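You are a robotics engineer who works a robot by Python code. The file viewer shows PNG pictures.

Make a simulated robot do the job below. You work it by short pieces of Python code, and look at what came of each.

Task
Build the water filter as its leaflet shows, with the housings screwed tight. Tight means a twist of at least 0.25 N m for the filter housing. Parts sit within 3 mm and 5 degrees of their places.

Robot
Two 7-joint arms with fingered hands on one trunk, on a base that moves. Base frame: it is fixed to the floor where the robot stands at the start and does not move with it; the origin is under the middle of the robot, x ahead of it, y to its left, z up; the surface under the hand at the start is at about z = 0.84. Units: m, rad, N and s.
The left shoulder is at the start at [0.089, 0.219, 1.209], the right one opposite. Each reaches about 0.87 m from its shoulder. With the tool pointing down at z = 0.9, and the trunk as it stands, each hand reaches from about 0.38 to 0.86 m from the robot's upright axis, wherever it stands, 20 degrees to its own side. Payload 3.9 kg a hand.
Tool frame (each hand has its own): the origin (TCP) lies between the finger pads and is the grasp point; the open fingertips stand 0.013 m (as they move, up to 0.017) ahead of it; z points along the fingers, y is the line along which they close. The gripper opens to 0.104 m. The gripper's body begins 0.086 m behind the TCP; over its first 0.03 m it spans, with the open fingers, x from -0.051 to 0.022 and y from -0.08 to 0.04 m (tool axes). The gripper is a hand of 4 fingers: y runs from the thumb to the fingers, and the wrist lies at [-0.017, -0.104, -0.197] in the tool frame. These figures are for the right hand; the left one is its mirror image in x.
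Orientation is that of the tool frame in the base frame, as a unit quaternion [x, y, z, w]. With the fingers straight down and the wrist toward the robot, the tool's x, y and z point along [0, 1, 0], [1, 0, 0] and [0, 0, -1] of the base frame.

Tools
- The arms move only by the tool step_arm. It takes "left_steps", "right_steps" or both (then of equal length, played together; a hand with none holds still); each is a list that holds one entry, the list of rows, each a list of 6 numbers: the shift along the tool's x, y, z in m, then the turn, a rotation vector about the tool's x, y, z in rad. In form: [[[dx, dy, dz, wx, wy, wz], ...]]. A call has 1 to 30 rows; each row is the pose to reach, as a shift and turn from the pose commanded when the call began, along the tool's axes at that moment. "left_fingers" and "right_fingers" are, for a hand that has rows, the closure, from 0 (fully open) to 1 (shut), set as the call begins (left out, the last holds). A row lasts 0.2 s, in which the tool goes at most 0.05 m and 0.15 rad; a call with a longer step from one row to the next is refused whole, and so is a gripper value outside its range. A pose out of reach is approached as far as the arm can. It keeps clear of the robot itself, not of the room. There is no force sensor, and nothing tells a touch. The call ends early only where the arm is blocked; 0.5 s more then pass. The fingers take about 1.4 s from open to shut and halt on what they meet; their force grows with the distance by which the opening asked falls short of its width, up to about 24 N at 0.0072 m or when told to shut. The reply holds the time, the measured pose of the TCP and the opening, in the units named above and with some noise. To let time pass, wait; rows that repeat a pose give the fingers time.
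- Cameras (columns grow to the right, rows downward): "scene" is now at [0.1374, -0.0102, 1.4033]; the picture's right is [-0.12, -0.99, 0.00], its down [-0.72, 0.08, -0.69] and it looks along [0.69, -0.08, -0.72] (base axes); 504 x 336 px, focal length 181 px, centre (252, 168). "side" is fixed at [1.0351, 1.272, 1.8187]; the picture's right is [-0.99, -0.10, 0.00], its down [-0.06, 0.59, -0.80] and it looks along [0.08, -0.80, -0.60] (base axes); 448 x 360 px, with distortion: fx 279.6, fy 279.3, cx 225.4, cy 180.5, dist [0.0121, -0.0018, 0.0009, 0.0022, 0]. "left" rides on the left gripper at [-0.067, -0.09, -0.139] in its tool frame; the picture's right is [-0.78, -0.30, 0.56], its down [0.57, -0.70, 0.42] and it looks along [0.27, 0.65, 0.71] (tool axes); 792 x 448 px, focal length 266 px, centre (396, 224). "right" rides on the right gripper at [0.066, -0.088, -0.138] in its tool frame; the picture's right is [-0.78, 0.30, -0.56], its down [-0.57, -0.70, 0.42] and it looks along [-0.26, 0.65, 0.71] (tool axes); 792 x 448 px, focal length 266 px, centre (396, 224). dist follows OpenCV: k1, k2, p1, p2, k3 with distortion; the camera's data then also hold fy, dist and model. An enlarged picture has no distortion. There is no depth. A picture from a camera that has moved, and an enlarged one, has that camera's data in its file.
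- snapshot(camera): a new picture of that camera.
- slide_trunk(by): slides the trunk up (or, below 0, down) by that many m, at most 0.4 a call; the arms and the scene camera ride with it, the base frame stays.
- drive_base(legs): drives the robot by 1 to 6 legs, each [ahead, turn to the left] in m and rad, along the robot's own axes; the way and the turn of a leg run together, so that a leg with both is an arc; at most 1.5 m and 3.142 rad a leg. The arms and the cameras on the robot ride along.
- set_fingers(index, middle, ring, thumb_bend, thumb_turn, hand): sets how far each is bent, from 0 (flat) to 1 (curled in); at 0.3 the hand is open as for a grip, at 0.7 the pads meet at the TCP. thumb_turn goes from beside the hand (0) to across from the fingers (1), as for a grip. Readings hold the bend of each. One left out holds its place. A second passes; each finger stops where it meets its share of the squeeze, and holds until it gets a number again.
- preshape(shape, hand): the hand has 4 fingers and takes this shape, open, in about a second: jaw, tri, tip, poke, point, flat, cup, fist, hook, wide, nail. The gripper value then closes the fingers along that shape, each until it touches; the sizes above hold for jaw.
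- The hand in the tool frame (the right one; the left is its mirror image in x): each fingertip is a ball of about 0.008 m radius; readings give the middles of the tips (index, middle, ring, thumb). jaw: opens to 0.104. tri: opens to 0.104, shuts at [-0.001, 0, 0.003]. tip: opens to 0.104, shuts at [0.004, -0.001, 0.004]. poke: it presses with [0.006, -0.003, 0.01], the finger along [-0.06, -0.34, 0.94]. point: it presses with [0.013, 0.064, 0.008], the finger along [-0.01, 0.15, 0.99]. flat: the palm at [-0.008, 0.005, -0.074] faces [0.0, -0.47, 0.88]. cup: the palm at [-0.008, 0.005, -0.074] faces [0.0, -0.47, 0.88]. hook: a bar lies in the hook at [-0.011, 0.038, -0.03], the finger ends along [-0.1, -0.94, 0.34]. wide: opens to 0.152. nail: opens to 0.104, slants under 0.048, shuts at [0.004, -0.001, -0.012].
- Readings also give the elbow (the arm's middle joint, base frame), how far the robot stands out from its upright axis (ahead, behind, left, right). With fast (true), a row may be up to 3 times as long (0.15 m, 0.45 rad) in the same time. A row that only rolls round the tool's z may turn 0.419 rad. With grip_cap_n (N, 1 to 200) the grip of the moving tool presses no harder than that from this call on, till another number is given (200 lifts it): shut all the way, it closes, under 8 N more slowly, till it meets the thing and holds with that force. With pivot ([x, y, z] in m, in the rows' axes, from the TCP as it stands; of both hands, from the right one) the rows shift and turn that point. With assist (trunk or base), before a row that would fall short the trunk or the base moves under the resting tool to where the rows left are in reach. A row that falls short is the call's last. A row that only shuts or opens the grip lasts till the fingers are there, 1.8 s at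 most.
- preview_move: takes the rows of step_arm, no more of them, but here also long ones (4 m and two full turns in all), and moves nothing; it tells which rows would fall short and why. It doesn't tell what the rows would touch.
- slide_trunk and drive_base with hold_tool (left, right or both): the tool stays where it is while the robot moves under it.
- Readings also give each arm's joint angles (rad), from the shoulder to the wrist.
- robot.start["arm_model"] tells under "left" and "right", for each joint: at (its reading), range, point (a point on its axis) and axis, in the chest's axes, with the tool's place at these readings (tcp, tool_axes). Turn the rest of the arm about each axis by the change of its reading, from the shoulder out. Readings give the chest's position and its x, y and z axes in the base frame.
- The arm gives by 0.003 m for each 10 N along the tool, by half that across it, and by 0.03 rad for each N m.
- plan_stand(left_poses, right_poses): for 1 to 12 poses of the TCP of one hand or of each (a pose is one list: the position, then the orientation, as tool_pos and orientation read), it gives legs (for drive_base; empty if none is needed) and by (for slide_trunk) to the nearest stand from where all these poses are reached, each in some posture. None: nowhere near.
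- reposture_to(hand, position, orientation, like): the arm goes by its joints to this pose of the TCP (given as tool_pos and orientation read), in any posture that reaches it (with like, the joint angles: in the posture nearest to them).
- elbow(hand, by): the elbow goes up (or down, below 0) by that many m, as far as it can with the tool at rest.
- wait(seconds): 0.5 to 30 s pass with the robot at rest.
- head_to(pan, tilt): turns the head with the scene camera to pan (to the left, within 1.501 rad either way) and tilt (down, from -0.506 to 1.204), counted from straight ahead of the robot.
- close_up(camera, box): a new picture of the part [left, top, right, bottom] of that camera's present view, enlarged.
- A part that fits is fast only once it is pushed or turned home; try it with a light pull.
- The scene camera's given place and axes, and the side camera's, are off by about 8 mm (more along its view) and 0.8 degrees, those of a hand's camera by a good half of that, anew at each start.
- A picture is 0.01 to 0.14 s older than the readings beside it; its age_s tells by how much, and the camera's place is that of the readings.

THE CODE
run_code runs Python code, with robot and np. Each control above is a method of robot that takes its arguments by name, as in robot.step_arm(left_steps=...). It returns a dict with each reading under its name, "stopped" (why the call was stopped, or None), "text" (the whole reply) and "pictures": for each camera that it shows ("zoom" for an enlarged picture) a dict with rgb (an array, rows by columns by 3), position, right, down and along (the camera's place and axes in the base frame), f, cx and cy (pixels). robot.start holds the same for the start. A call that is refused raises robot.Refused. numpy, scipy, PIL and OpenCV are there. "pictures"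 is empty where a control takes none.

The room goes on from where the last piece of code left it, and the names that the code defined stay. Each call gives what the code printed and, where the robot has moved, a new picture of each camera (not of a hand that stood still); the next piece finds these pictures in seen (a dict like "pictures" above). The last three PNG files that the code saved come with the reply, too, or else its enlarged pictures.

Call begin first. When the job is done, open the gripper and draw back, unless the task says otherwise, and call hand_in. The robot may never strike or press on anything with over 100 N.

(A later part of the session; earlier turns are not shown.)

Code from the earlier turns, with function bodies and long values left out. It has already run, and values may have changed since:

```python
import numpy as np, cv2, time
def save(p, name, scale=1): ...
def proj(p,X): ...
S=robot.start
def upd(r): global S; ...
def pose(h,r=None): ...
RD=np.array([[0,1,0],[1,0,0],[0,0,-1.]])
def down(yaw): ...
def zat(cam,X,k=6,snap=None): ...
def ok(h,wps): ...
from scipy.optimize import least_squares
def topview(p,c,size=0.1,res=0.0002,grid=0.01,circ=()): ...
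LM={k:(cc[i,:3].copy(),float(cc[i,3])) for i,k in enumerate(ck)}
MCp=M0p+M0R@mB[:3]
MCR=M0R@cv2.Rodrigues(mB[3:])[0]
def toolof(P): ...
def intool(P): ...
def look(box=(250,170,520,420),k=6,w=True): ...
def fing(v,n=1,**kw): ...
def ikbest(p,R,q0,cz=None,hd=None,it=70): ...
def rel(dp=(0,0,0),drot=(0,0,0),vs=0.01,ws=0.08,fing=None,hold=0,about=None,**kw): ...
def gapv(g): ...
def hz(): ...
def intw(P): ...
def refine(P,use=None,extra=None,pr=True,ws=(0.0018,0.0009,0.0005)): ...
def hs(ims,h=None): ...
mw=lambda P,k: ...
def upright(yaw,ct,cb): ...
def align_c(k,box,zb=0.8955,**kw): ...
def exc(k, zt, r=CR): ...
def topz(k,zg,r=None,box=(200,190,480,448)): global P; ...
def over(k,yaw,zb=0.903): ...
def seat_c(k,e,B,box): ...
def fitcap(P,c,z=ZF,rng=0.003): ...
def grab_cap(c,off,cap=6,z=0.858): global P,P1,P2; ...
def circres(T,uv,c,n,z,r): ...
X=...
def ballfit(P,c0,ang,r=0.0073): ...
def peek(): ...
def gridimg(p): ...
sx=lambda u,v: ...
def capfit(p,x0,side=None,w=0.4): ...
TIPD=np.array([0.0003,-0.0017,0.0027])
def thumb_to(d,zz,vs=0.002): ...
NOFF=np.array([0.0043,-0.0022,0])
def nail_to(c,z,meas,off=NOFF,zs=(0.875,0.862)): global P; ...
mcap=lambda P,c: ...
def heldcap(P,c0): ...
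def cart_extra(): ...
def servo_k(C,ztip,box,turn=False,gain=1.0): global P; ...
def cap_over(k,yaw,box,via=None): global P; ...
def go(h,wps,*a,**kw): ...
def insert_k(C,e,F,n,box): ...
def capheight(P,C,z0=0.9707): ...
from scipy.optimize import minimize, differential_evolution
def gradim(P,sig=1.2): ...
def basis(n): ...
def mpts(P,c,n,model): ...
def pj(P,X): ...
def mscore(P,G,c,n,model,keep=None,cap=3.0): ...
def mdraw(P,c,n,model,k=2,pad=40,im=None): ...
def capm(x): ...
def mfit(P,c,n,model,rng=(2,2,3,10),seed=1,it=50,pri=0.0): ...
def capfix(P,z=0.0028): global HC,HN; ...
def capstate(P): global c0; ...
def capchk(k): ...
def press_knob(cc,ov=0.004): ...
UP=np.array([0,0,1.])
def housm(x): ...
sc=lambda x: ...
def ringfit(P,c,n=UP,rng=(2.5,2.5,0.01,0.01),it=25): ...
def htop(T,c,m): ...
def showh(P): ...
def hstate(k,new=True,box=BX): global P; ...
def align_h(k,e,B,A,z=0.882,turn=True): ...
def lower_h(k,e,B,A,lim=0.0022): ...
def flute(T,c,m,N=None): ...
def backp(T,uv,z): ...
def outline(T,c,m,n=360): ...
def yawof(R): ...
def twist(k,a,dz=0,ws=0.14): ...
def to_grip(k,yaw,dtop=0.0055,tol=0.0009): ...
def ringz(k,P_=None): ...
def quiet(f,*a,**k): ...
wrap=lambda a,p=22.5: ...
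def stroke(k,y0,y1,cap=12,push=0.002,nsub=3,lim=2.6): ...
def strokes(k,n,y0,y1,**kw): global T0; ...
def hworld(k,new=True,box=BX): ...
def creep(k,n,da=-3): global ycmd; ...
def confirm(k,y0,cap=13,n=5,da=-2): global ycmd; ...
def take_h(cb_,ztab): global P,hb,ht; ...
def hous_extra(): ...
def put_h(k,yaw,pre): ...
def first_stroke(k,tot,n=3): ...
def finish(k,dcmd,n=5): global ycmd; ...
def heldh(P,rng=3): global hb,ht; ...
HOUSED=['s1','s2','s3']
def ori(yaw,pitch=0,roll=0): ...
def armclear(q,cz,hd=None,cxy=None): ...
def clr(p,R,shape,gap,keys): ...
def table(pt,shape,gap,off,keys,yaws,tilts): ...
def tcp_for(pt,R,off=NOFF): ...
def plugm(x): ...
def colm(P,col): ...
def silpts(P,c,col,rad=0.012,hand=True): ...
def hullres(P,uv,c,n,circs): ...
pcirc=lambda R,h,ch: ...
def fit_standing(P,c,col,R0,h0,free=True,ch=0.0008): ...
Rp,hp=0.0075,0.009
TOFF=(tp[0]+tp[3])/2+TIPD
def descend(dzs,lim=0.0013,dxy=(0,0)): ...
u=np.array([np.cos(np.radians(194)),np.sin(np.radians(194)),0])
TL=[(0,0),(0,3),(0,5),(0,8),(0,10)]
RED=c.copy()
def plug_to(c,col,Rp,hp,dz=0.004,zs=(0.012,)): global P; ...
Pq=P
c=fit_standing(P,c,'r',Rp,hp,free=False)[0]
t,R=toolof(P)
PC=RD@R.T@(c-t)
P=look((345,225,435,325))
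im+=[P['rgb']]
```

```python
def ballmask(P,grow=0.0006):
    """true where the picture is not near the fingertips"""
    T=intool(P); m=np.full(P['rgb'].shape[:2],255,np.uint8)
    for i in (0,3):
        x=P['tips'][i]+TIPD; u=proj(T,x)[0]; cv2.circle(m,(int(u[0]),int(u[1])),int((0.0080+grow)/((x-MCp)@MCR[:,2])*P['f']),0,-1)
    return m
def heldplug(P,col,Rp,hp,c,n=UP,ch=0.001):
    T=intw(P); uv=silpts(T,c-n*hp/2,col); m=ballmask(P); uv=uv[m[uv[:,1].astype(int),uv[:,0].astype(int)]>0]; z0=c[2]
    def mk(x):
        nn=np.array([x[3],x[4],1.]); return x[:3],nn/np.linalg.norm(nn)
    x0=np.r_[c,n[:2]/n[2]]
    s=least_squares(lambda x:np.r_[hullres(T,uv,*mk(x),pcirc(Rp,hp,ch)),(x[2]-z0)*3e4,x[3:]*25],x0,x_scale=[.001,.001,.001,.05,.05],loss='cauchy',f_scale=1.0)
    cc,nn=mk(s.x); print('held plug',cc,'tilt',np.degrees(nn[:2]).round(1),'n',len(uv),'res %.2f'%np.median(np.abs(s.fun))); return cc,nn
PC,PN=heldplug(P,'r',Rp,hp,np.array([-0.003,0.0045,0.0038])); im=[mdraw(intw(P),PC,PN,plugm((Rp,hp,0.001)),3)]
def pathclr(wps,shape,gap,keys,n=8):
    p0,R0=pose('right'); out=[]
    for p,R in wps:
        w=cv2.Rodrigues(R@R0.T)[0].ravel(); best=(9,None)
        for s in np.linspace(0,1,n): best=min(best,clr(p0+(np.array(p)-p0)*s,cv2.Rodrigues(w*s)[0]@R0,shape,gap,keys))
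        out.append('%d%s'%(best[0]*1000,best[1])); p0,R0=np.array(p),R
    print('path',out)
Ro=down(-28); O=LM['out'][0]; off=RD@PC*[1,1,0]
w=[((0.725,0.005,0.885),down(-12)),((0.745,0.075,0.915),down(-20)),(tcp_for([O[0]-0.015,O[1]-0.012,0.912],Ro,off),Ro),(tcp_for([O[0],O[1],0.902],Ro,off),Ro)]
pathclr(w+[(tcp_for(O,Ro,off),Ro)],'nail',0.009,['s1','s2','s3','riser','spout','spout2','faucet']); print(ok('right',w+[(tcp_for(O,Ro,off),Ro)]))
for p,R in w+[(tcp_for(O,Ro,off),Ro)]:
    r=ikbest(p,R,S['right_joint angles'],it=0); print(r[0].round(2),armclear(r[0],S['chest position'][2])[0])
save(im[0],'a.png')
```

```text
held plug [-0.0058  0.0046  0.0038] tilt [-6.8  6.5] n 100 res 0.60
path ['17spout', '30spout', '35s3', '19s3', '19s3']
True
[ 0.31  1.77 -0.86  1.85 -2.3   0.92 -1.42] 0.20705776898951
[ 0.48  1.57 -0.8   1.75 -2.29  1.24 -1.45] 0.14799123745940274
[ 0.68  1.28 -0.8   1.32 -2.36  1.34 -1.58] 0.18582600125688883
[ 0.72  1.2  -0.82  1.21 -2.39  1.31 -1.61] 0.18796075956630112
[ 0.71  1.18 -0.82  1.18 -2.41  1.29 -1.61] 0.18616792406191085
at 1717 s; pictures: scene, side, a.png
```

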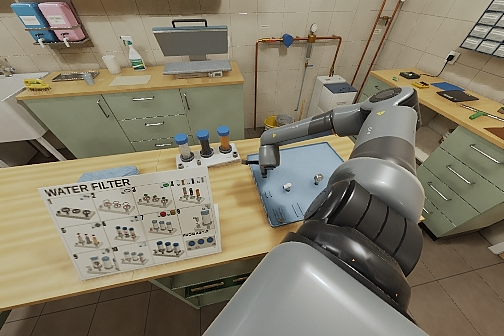

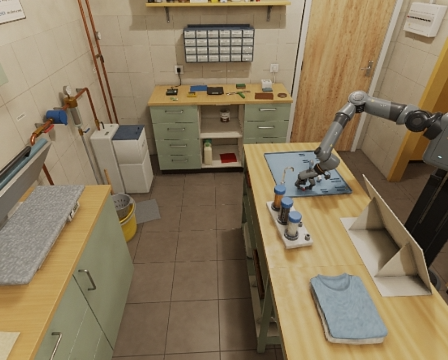

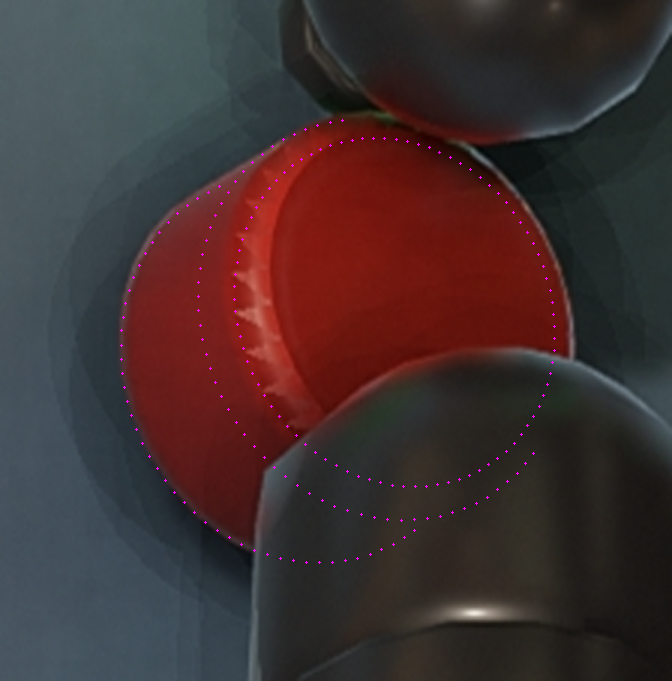

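```python
def plugm(x):
    R,h,ch=x
    return [(R-ch,0,-180,176),(R,-ch,-100,100),(R,-h+ch*0.6,-90,90)]
def gradim2(P):
    im=cv2.GaussianBlur(np.log(P['rgb'].astype(np.float32)+12)*60,(0,0),1.0)
    return cv2.Sobel(im,cv2.CV_32F,1,0)/8,cv2.Sobel(im,cv2.CV_32F,0,1)/8
def keepof(P,T,c,n,model,grow=-0.0004):
    m=ballmask(P,grow); u=pj(T,mpts(T,c,n,model)[0]).astype(int); H,W=m.shape; return m[np.clip(u[:,1],0,H-1),np.clip(u[:,0],0,W-1)]>0
def calplug(P,c,R0,h0):
    G=gradim2(P); keep=keepof(P,P,c,UP,plugm((R0,h0,0.001)))
    r=differential_evolution(lambda x:-mscore(P,G,np.array([c[0]+x[0]/1e3,c[1]+x[1]/1e3,0.8414+x[3]/1e3]),UP,plugm(x[2:]/1e3),keep,cap=2.5),[(-1,1),(-1,1),(R0*1e3-.4,R0*1e3+.4),(h0*1e3-1.5,h0*1e3+1.5),(0.5,1.4)],seed=1,maxiter=50,popsize=12,tol=1e-4)
    x=r.x/1e3; print(r.x.round(2),r.fun); return np.array([c[0]+x[0],c[1]+x[1],0.8414+x[3]]),tuple(x[2:])
cq,PD=calplug(Pq,fit_standing(Pq,c,'r',Rp,hp,free=False)[0],Rp,hp); im=[mdraw(Pq,cq,UP,plugm(PD),3)]
def heldplug(P,c,n,PD,rng=(2,2,0.01,12)):
    T=intw(P); G=gradim2(T); model=plugm(PD); keep=keepof(P,T,c,n,model); a,b=basis(n)
    def mk(x):
        nn=n+np.radians(x[3])*a+np.radians(x[4])*b; return c+x[:3]/1000,nn/np.linalg.norm(nn)
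    r=differential_evolution(lambda x:-mscore(T,G,*mk(x),model,keep,cap=2.5),[(-rng[0],rng[0]),(-rng[1],rng[1]),(-rng[2],rng[2]),(-rng[3],rng[3]),(-rng[3],rng[3])],seed=1,maxiter=40,popsize=12,tol=1e-4)
    cc,nn=mk(r.x); print('held plug',cc,'tilt',np.degrees(nn[:2]).round(1),'score %.2f'%-r.fun,'bottom',cc-nn*PD[1]); return cc,nn
PC,PN=heldplug(P,np.array([-0.004,0.004,0.0038]),UP,PD); im+=[mdraw(intw(P),PC,PN,plugm(PD),3)]
save(hs(im),'a.png')
```

```text
plug [0.7363 0.0026] R 7.50 h 9.00 res 0.80 px
[ 0.15 -0.03  7.36  9.36  0.7 ] -0.9804165691581022
held plug [-0.0048  0.0038  0.0038] tilt [-2.2 -0.8] score 0.96 bottom [-0.0044  0.0039 -0.0055]
at 1717 s; pictures: a.png
```

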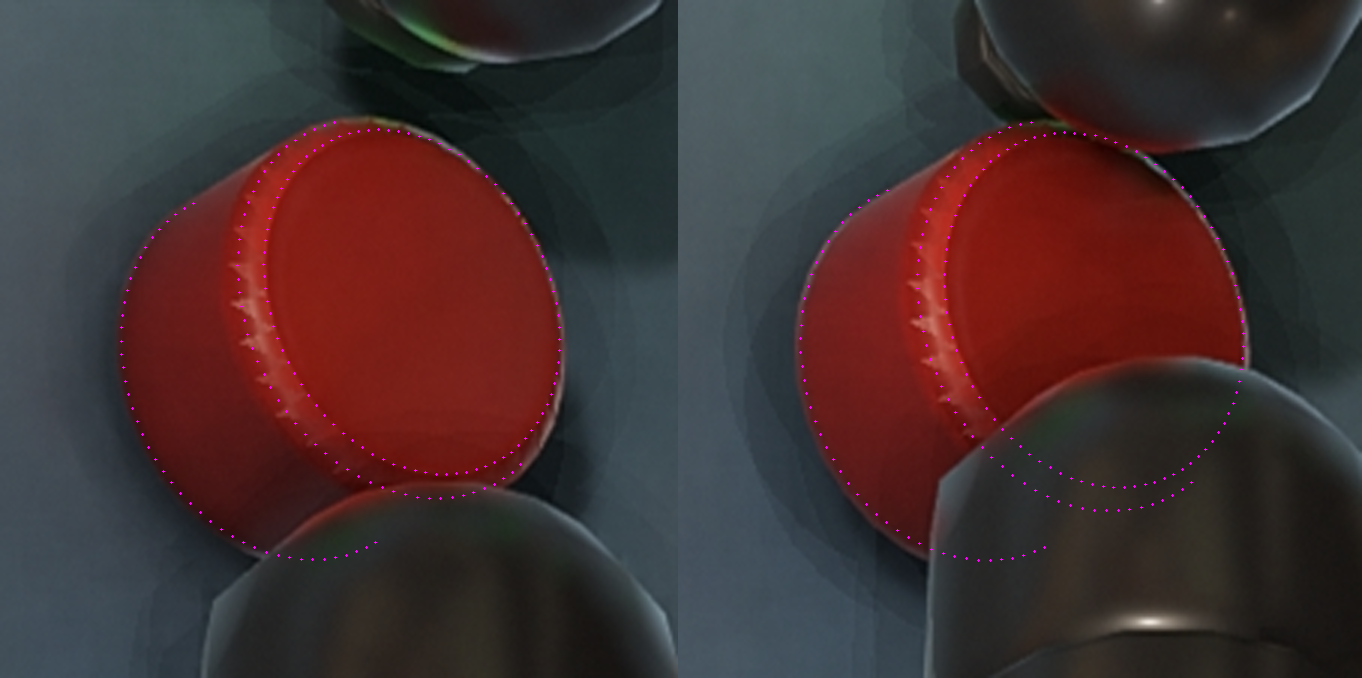

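```python
def port_extra(sph):
    t,R=pose('right')
    return np.vstack([np.array([[*(R.T@(np.array([*LM[j][0][:2],z])-t)),0.028] for z in np.linspace(0.888,0.98,8)]) for j in HOUSED]+[np.array(sph)])
PB=(250,150,470,400)
def pstate(k,fit=True,box=PB):
    global P,PC,PN
    P=refine(look(box,6),extra=port_extra([[*(RD@(PC-PN*PD[1]/2)),PD[0]+0.002]]),pr=True)
    if fit: PC,PN=heldplug(P,PC,PN,PD,rng=(1.2,1.2,0.01,6))
    t,R=toolof(P); B=t+R@RD@(PC-PN*PD[1]); A=R@RD@PN; e=B-LM[k][0]
    print('   err',(e*1000).round(2),'tilt',np.degrees(A[:2]).round(1),'gap',P['gap']); return e,B,A
off=RD@PC*[1,1,0]
w=[((0.725,0.005,0.885),down(-12)),((0.745,0.075,0.915),down(-20)),(tcp_for([O[0]-0.015,O[1]-0.012,0.912],Ro,off),Ro),(tcp_for([O[0],O[1],0.904],Ro,off),Ro)]
go('right',w[:3],vs=0.015,quiet=True); go('right',w[3],vs=0.006,quiet=True)
e,B,A=pstate('out')
im=P['rgb'].copy(); X,_=mpts(P,O,UP,[(LM['out'][1],0,-180,176)])
for u in pj(P,X): cv2.circle(im,(int(u[0]),int(u[1])),1,(255,0,255),-1)
save(im,'a.png',0.8)
```

```text
Traceback (most recent call last):
  File "code201", line 14, in <module>
    e,B,A=pstate('out')
          ~~~~~~^^^^^^^
  File "code201", line 7, in pstate
    P=refine(look(box,6),extra=port_extra([[*(RD@(PC-PN*PD[1]/2)),PD[0]+0.002]]),pr=True)
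  File "code51", line 14, in refine
    use=use or USE; m=hmask(P,extra); H,W=m.shape; P0=P; x=np.zeros(6); L=lite(P)
                      ~~~~~^^^^^^^^^
  File "code51", line 10, in hmask
    u=proj(T,x[:3])[0]; cv2.circle(m,(int(u[0]),int(u[1])),int((x[3]+0.001)/((x[:3]-MCp)@MCR[:,2])*P['f']),0,-1)
                        ~~~~~~~~~~^^^^^^^^^^^^^^^^^^^^^^^^^^^^^^^^^^^^^^^^^^^^^^^^^^^^^^^^^^^^^^^^^^^^^^^^^^^^^^
cv2.error: OpenCV(4.12.0) /io/opencv/modules/imgproc/src/drawing.cpp:1912: error: (-215:Assertion failed) radius >= 0 && thickness <= MAX_THICKNESS && 0 <= shift && shift <= XY_SHIFT in function 'circle'
at 1723 s; pictures: scene, right, side, 6120_zoom.png, 6121_zoom.png, 6122_zoom.png
```

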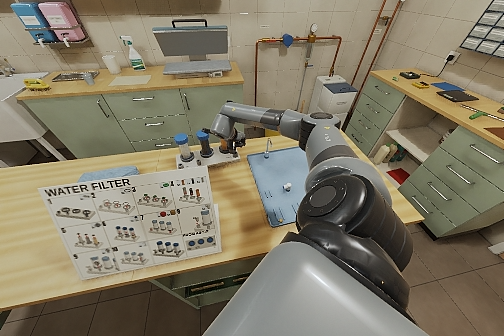

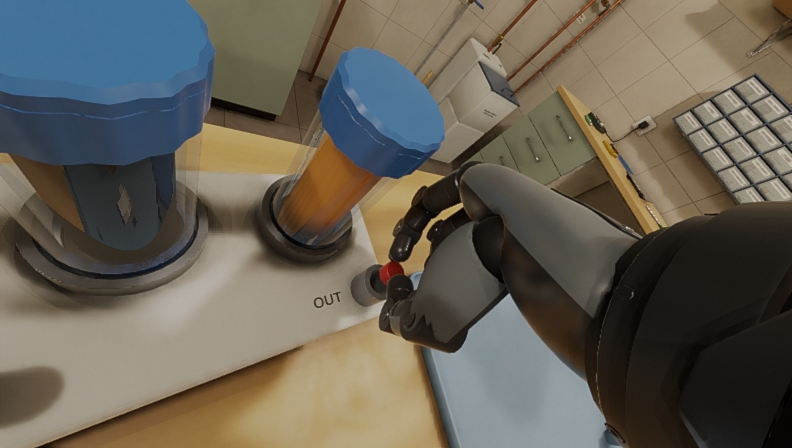

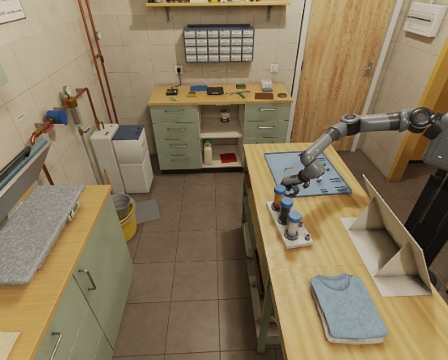

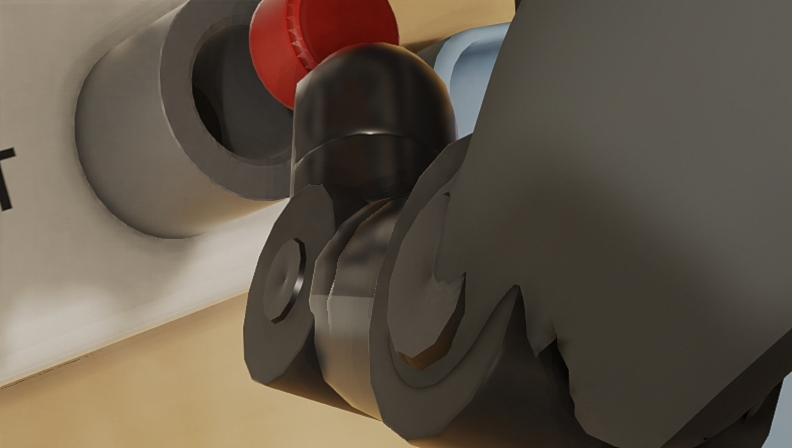

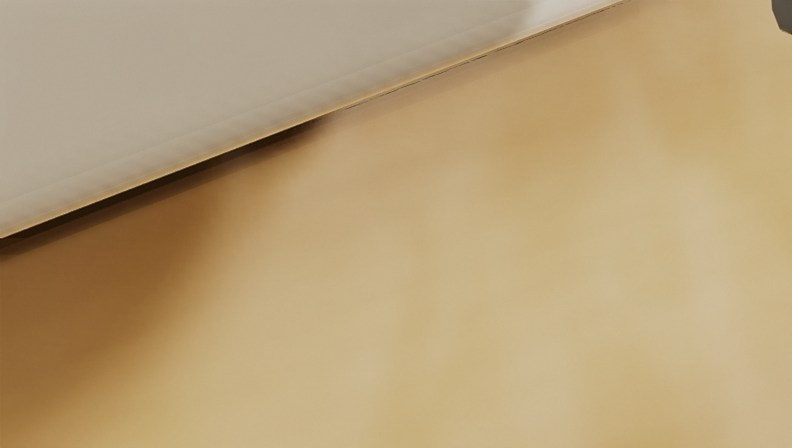

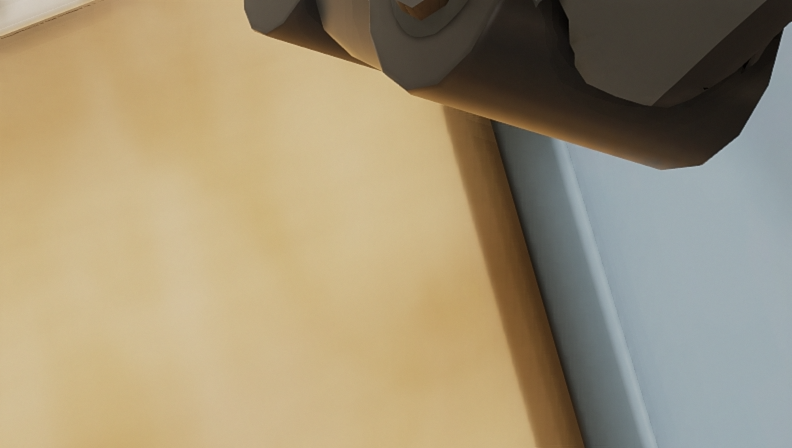

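```python
def port_extra(sph):
    t,R=pose('right')
    X=np.vstack([np.array([[*(R.T@(np.array([*LM[j][0][:2],z])-t)),0.026] for z in np.linspace(0.895,0.98,8)]) for j in HOUSED]+[np.array(sph)])
    d=X[:,:3]-MCp; return X[(d@MCR[:,2])>0.6*np.linalg.norm(d,axis=1)]
PB=(215,170,470,315)
def showport(k,extra=None,sc=1):
    im=P['rgb'].copy(); X,_=mpts(P,LM[k][0],UP,[(LM[k][1],0,-180,176)])
    if extra is not None: X=np.vstack([X,extra])
    u=pj(P,X)
    for v in u: cv2.circle(im,(int(v[0]),int(v[1])),1,(255,0,255),-1)
    c=pj(P,LM[k][0][None])[0].astype(int); return im[max(0,c[1]-300):c[1]+250,max(0,c[0]-280):c[0]+300]
def plugpts(B,A): return mpts(P,B+A*PD[1],A,plugm(PD))[0]
e,B,A=pstate('out',box=PB); im=[showport('out',plugpts(B,A))]
def palign(k,e,B,A,dz=0.0025,tol=0.0005):
    for i in range(5):
        rel([-e[0]*0.8,-e[1]*0.8,dz-e[2]],vs=0.004); e,B,A=pstate(k,box=PB)
        if np.linalg.norm(e[:2])<tol: break
    return e,B,A
e,B,A=palign('out',e,B,A); im+=[showport('out',plugpts(B,A))]
save(hs(im),'a.png',1.3)
```

```text
refine [-0.5 -0.7  0. ] [ 0.   -0.04 -0.09] [('s3', 59), ('out', 24)] inl 0.98
held plug [-0.0049  0.0039  0.0038] tilt [-0.5 -1. ] score 0.97 bottom [-0.0048  0.004  -0.0055]
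   err [ 1.27  0.77 11.59] tilt [-1.1 -0. ] gap 0.0079
refine [-0.6  0.2  0.5] [-0.01 -0.02 -0.05] [('s3', 53), ('out', 23)] inl 0.96
held plug [-0.0047  0.0038  0.0038] tilt [-0.5 -1.5] score 0.97 bottom [-0.0046  0.0041 -0.0055]
   err [ 0.48 -0.13  1.95] tilt [-1.3 -0.5] gap 0.0079
at 1725 s; pictures: scene, right, side, a.png
```

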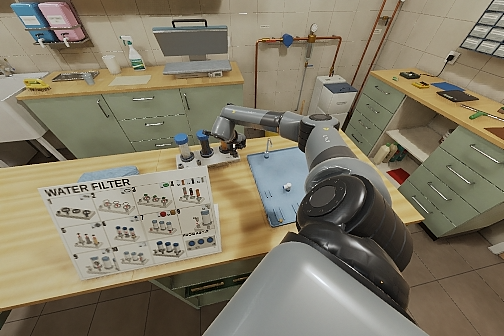

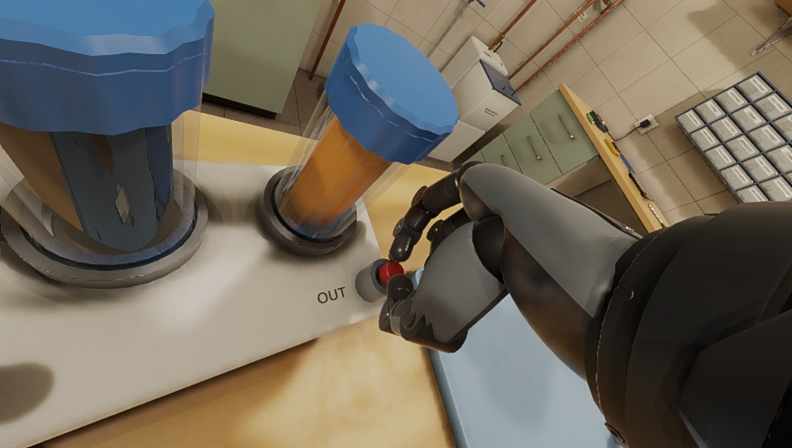

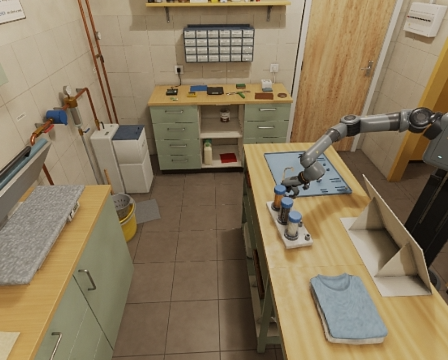

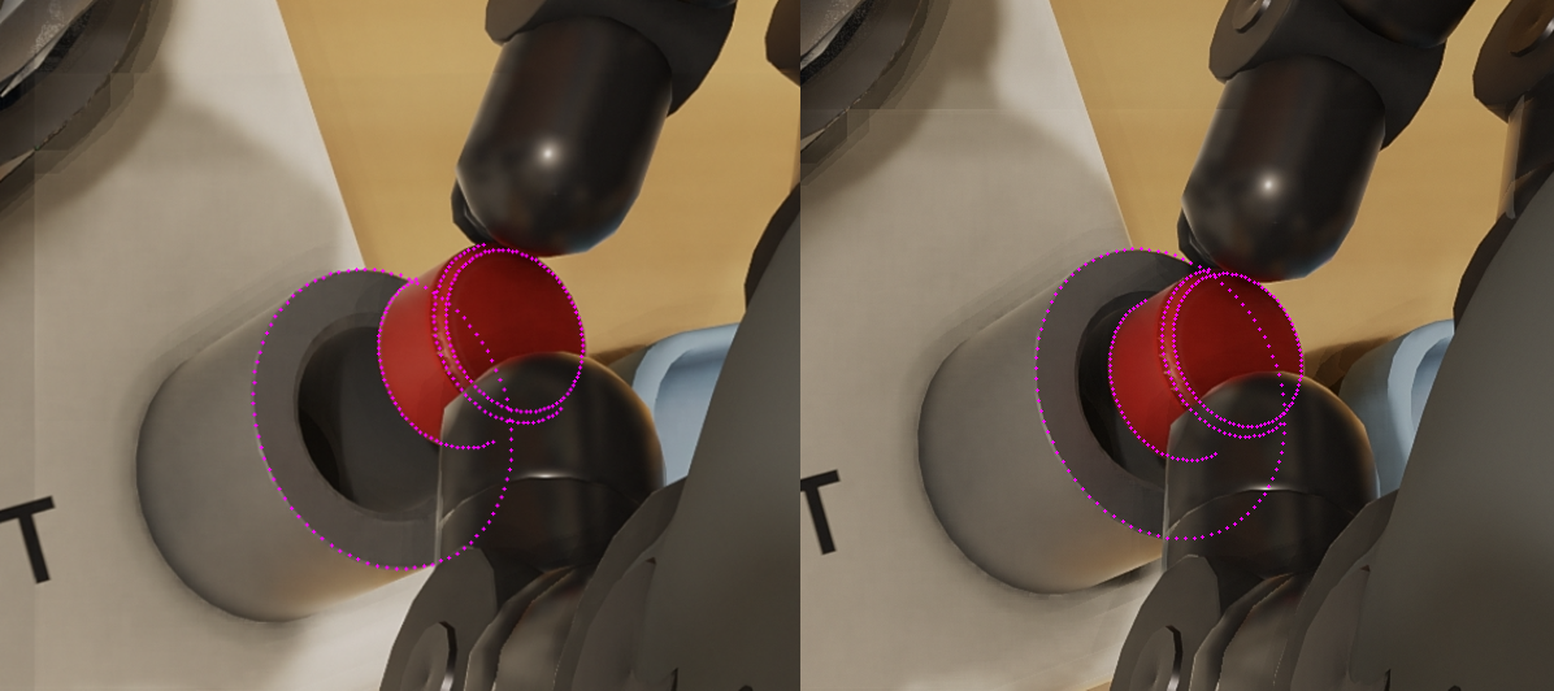

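```python
def pinsert(k,e,B,A,steps=(-0.002,-0.0015,-0.0015,-0.0015,-0.0012,-0.001)):
    zc=e[2]; ims=[]
    for dz in steps:
        rel([-e[0]*0.5,-e[1]*0.5,dz],vs=0.002); zc+=dz; e,B,A=quiet(pstate,k,box=PB); print('cmd %.1f'%(zc*1000),'err',(e*1000).round(2),'tilt',np.degrees(A[:2]).round(1),'held',PC,P['gap']); ims.append(showport(k,plugpts(B,A)))
        if e[2]-zc>0.0016 or np.hypot(*A[:2])>0.13: print('stopped'); break
    save(hs(ims[-3:]),'a.png'); return e,B,A,zc
e,B,A,zc=pinsert('out',e,B,A)
```

```text
cmd -0.1 err [ 0.95  0.75 -1.13] tilt [-2.5  3.5] held [-0.0051  0.0049  0.0038] 0.0076
cmd -1.6 err [ 1.9   0.59 -2.24] tilt [-7.3  5.1] held [-0.0051  0.005   0.0038] 0.0076
stopped
at 1727 s; pictures: scene, right, side, a.png
```

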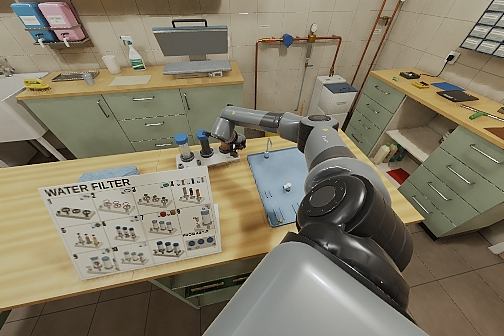

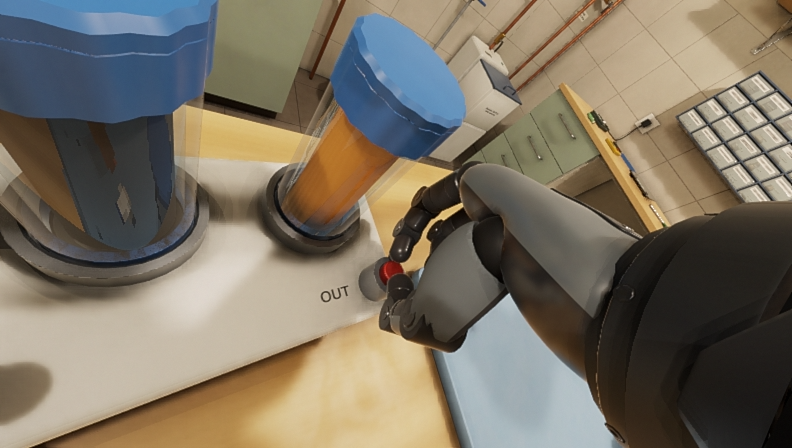

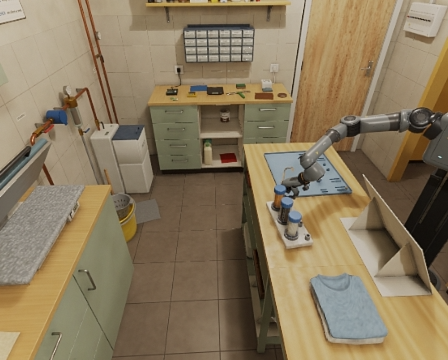

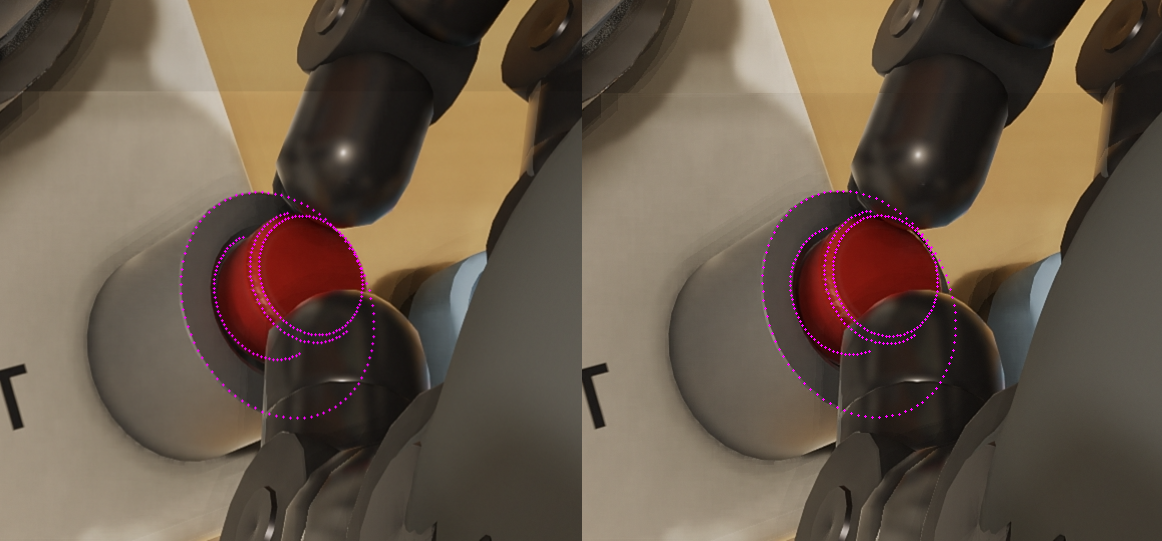

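```python
PC=np.array([-0.0048,0.0039,0.0038]); PN=np.array([-0.009,-0.02,1]); PN/=np.linalg.norm(PN)
t,R=toolof(P); B=t+R@RD@(PC-PN*PD[1]); A=R@RD@PN; e=B-O; print(e*1000)
c=pj(P,O[None])[0].astype(int); raw=P['rgb'][c[1]-150:c[1]+140,c[0]-130:c[0]+130]
raw=(255*(raw/255.)**0.7).astype(np.uint8)
save(hs([cv2.resize(raw,None,fx=2.6,fy=2.6,interpolation=cv2.INTER_CUBIC),mdraw(intw(P),PC,PN,plugm(PD),3)]),'a.png')
```

```text
[ 0.6756  0.3734 -2.3487]
at 1727 s; pictures: a.png
```

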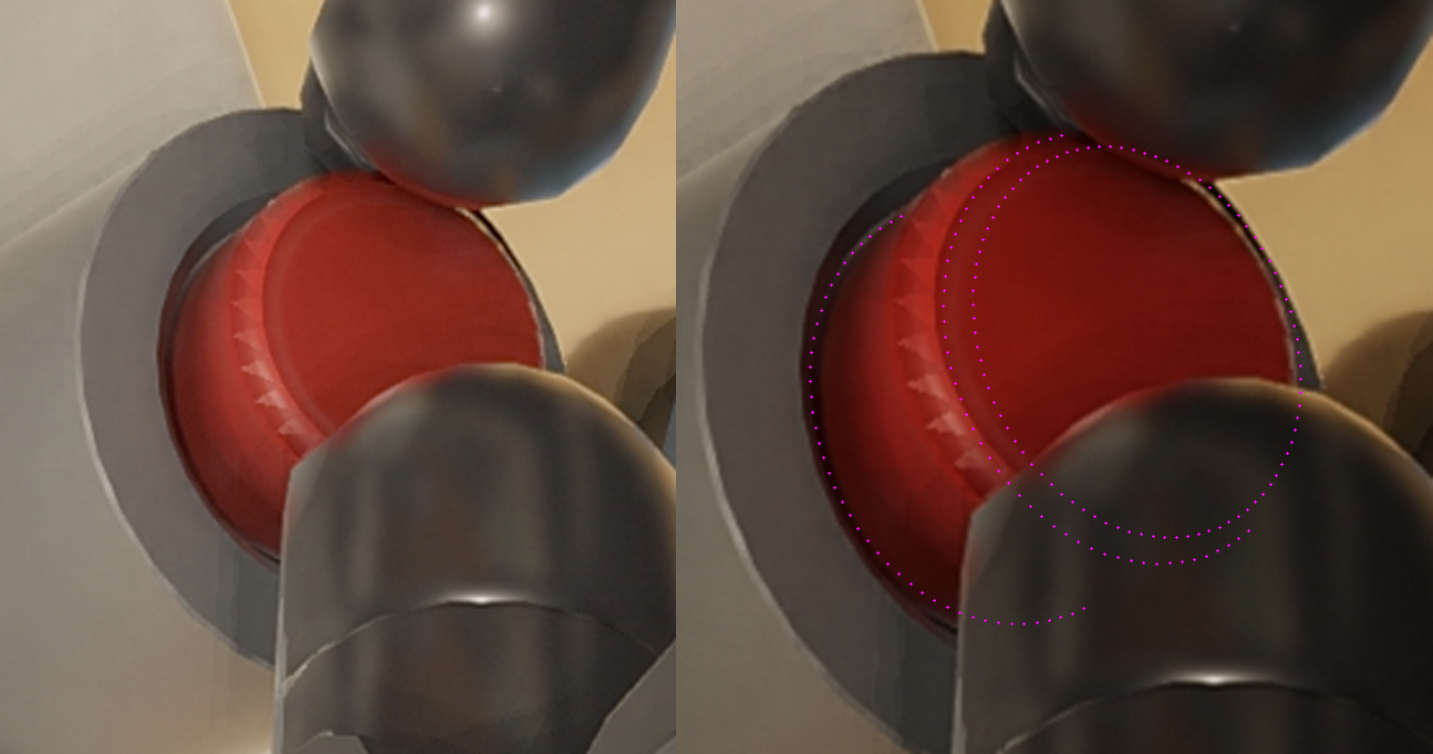

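```python
Pin=P
rel([0,0,0.006],vs=0.002)
PC=np.array([-0.0051,0.0048,0.0038]); PN=np.array([-0.05,0.08,1]); PN/=np.linalg.norm(PN)
P=look(PB,6); PC,PN=heldplug(P,PC,PN,PD,rng=(1.5,1.5,0.01,14))
e,B,A=pstate('out',box=PB)
for z in (0.002,0.003,0.0045,0.0055): heldplug(P,PC+(z-PC[2])*np.array([-0.64,0.48,1]),PN,PD,rng=(0.8,0.8,0.01,6))
save(hs([mdraw(intw(P),PC,PN,plugm(PD),3),topview(P,O,0.035,0.00005,circ=(0.008,0.009))]),'a.png')
```

```text
held plug [-0.0051  0.005   0.0038] tilt [0.2 4.7] score 0.96 bottom [-0.0051  0.0042 -0.0055]
refine [-0.  -0.7 -0.9] [-0.01 -0.01 -0.06] [('s3', 55), ('out', 21)] inl 0.97
held plug [-0.0051  0.005   0.0038] tilt [0.  4.8] score 0.96 bottom [-0.0051  0.0042 -0.0055]
   err [0.1  1.06 3.71] tilt [2.  4.8] gap 0.0076
held plug [-0.004   0.0042  0.002 ] tilt [-0.2  5.3] score 0.95 bottom [-0.0039  0.0034 -0.0073]
held plug [-0.0045  0.0047  0.003 ] tilt [-0.1  4.7] score 0.95 bottom [-0.0045  0.0039 -0.0063]
held plug [-0.0055  0.0053  0.0045] tilt [-0.2  4.8] score 0.96 bottom [-0.0055  0.0045 -0.0048]
held plug [-0.0061  0.0057  0.0055] tilt [-0.6  4.8] score 0.95 bottom [-0.006   0.005  -0.0038]
at 1729 s; pictures: scene, right, side, a.png
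```

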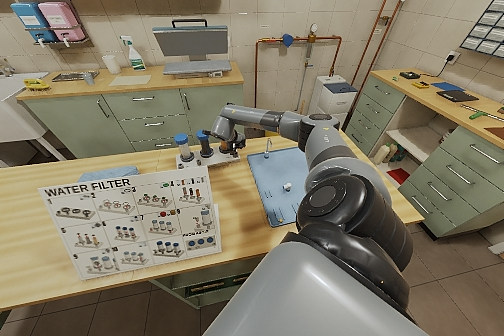

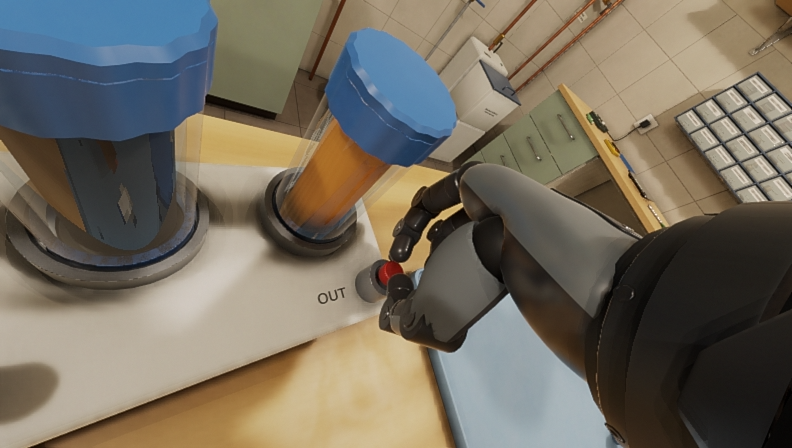

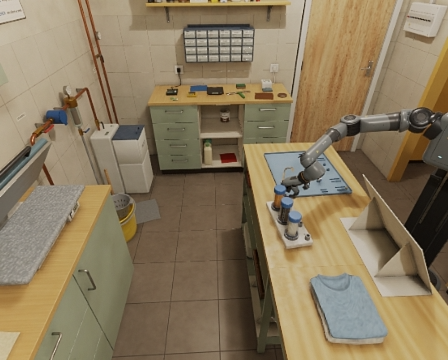

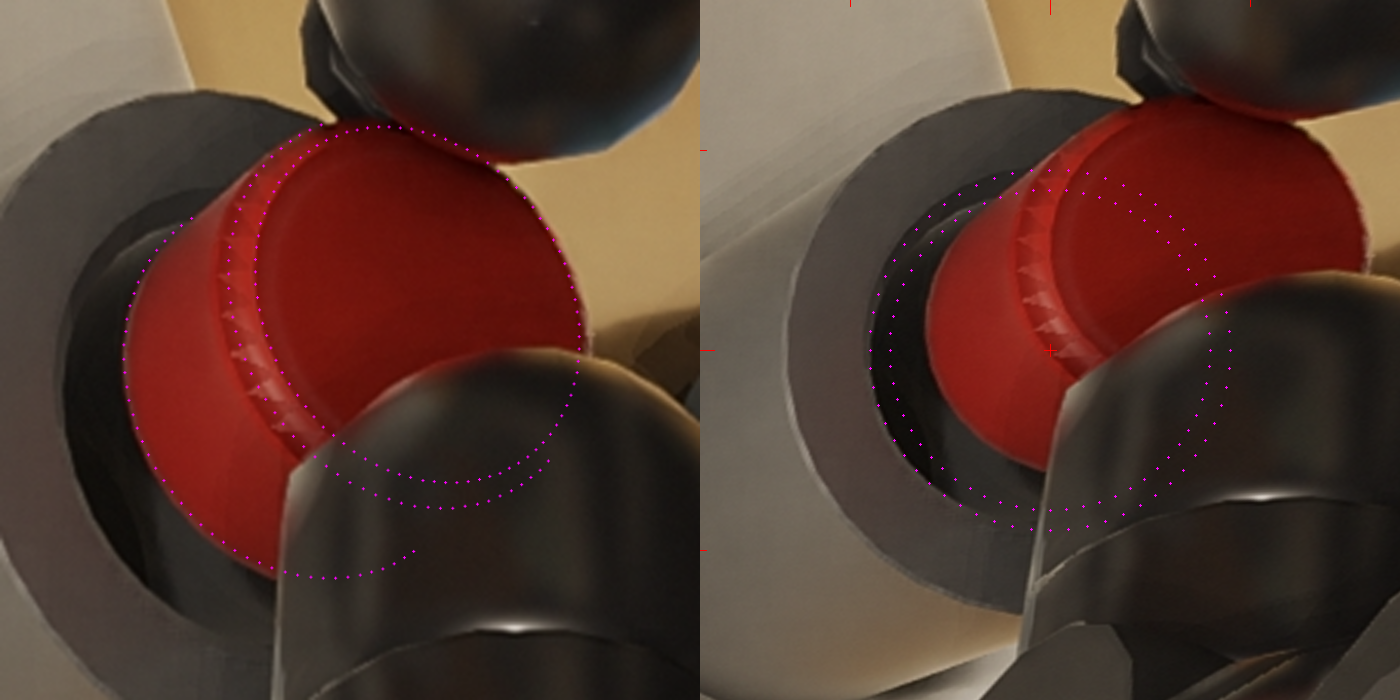

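```python
rel([-e[0],-e[1],0.003-e[2]],drot=np.degrees(np.cross(A,UP))*0.9,about=B,vs=0.003,ws=0.04)
e,B,A=pstate('out',box=PB)
e,B,A=palign('out',e,B,A,dz=0.0012,tol=0.00045)
def pinsert(k,e,B,A,steps=(-0.002,-0.0015,-0.0015,-0.0015,-0.0012,-0.001),gain=0.6):
    zc=e[2]; ims=[]
    for dz in steps:
        rel([-e[0]*gain,-e[1]*gain,dz],vs=0.002); zc+=dz; e,B,A=quiet(pstate,k,False,box=PB); print('cmd %.1f'%(zc*1000),'err',(e*1000).round(2),P['gap']); ims.append(mdraw(intw(P),PC,PN,plugm(PD),2))
        if e[2]-zc>0.0016: print('stopped'); break
    save(hs(ims[-4:]),'a.png'); return e,B,A,zc
e,B,A,zc=pinsert('out',e,B,A,steps=(-0.002,-0.0015,-0.0015))
```

```text
refine [ 0.3 -0.1 -0.2] [-0.01 -0.03 -0.05] [('s3', 58), ('out', 23)] inl 0.96
held plug [-0.005   0.005   0.0038] tilt [-0.2  5.7] score 0.95 bottom [-0.005   0.0041 -0.0055]
   err [-0.38 -0.2   3.7 ] tilt [0.9 1.1] gap 0.0076
refine [ 0.  -0.6 -0.1] [-0.02 -0.02 -0.04] [('s3', 59), ('out', 23)] inl 0.91
held plug [-0.0052  0.005   0.0038] tilt [-2.4  4.3] score 0.96 bottom [-0.0048  0.0043 -0.0055]
   err [-0.09 -0.    1.53] tilt [-1.8  0.9] gap 0.0076
cmd -0.5 err [-0.07 -0.55 -0.65] 0.0075
cmd -2.0 err [-0.08 -1.34 -3.45] 0.0075
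cmd -3.5 err [ 0.15  0.21 -3.55] 0.0074
at 1736 s; pictures: scene, right, side, a.png
```

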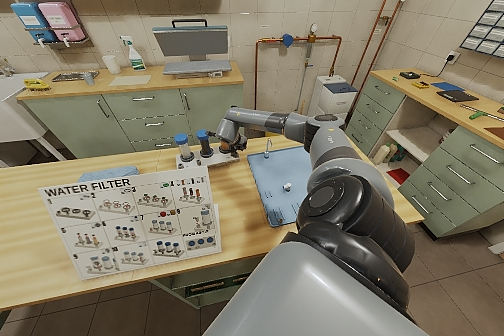

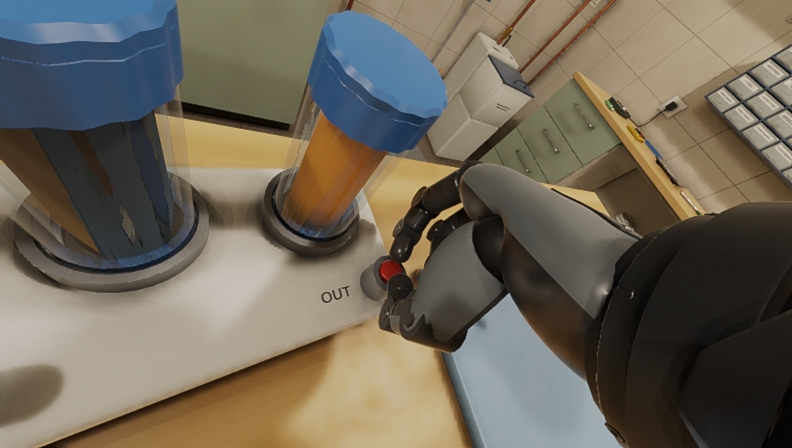

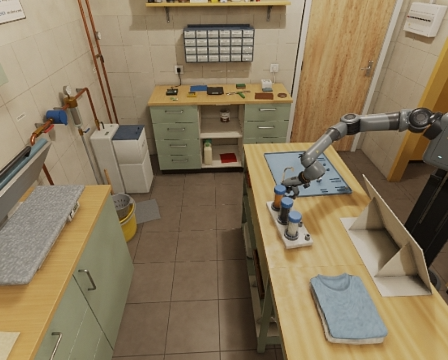

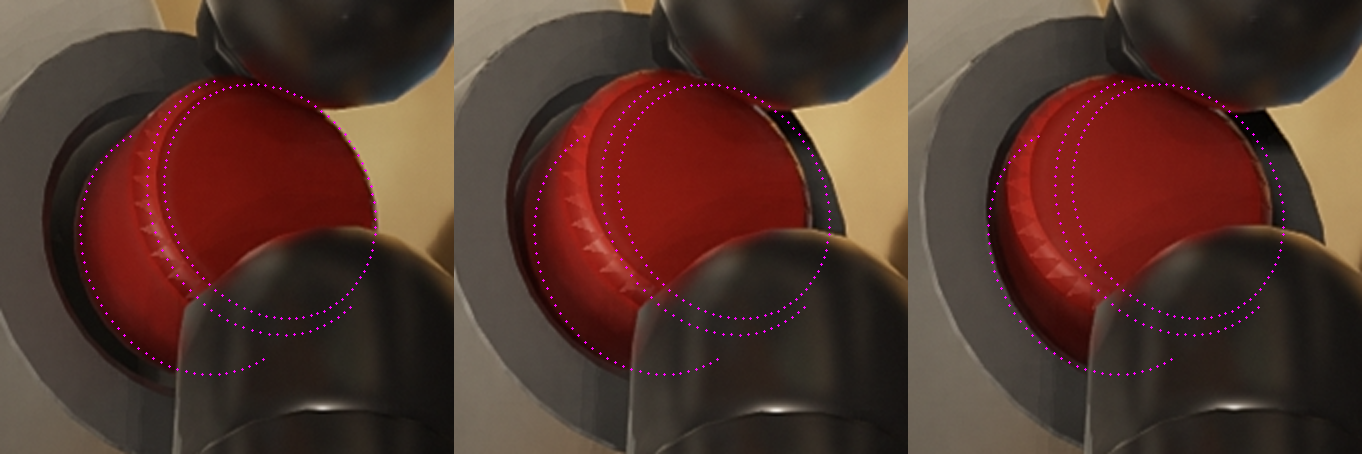

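```python
Pin2=P
rel([0,0,0.012],vs=0.002)
P=refine(look(PB,6),extra=port_extra([[*(RD@(PC-PN*PD[1]/2)),PD[0]+0.002]]))
PN=np.array([-0.05,0.3,1]); PN/=np.linalg.norm(PN)
PC,PN=heldplug(P,np.array([-0.005,0.006,0.0033]),PN,PD,rng=(2,2,0.01,18)); print(S['right_finger_gap'],S['right_fingertips'])
for z in (0.001,0.002,0.0045): heldplug(P,PC+(z-PC[2])*np.array([-0.64,0.48,1]),PN,PD,rng=(0.8,0.8,0.01,6))
t,R=toolof(P); Z1=zat('scene',t,6); Z2=zat('side',t,6)
save(hs([mdraw(intw(P),PC,PN,plugm(PD),3),Z1['rgb'][100:240,180:330],Z2['rgb'][110:250,150:300]],600),'a.png')
```

```text
refine [-0.3 -0.6  0.7] [-0.01 -0.03 -0.06] [('s3', 58), ('out', 23)] inl 1.00
held plug [-0.0054  0.0069  0.0033] tilt [-1.3 15.7] score 0.97 bottom [-0.0052  0.0044 -0.0057]
0.0074 [[0.0077, 0.0095, -0.0116], [-0.0114, -0.0025, -0.0508], [-0.0299, -0.0054, -0.06], [0.0001, -0.0151, -0.0131]]
held plug [-0.004   0.0059  0.001 ] tilt [-1.3 15.4] score 0.95 bottom [-0.0038  0.0034 -0.008 ]
held plug [-0.0046  0.0063  0.002 ] tilt [-1.6 15.3] score 0.96 bottom [-0.0044  0.0038 -0.007 ]
held plug [-0.0061  0.0074  0.0045] tilt [-1.6 15.2] score 0.96 bottom [-0.0059  0.005  -0.0045]
at 1738 s; pictures: scene, right, side, a.png
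```

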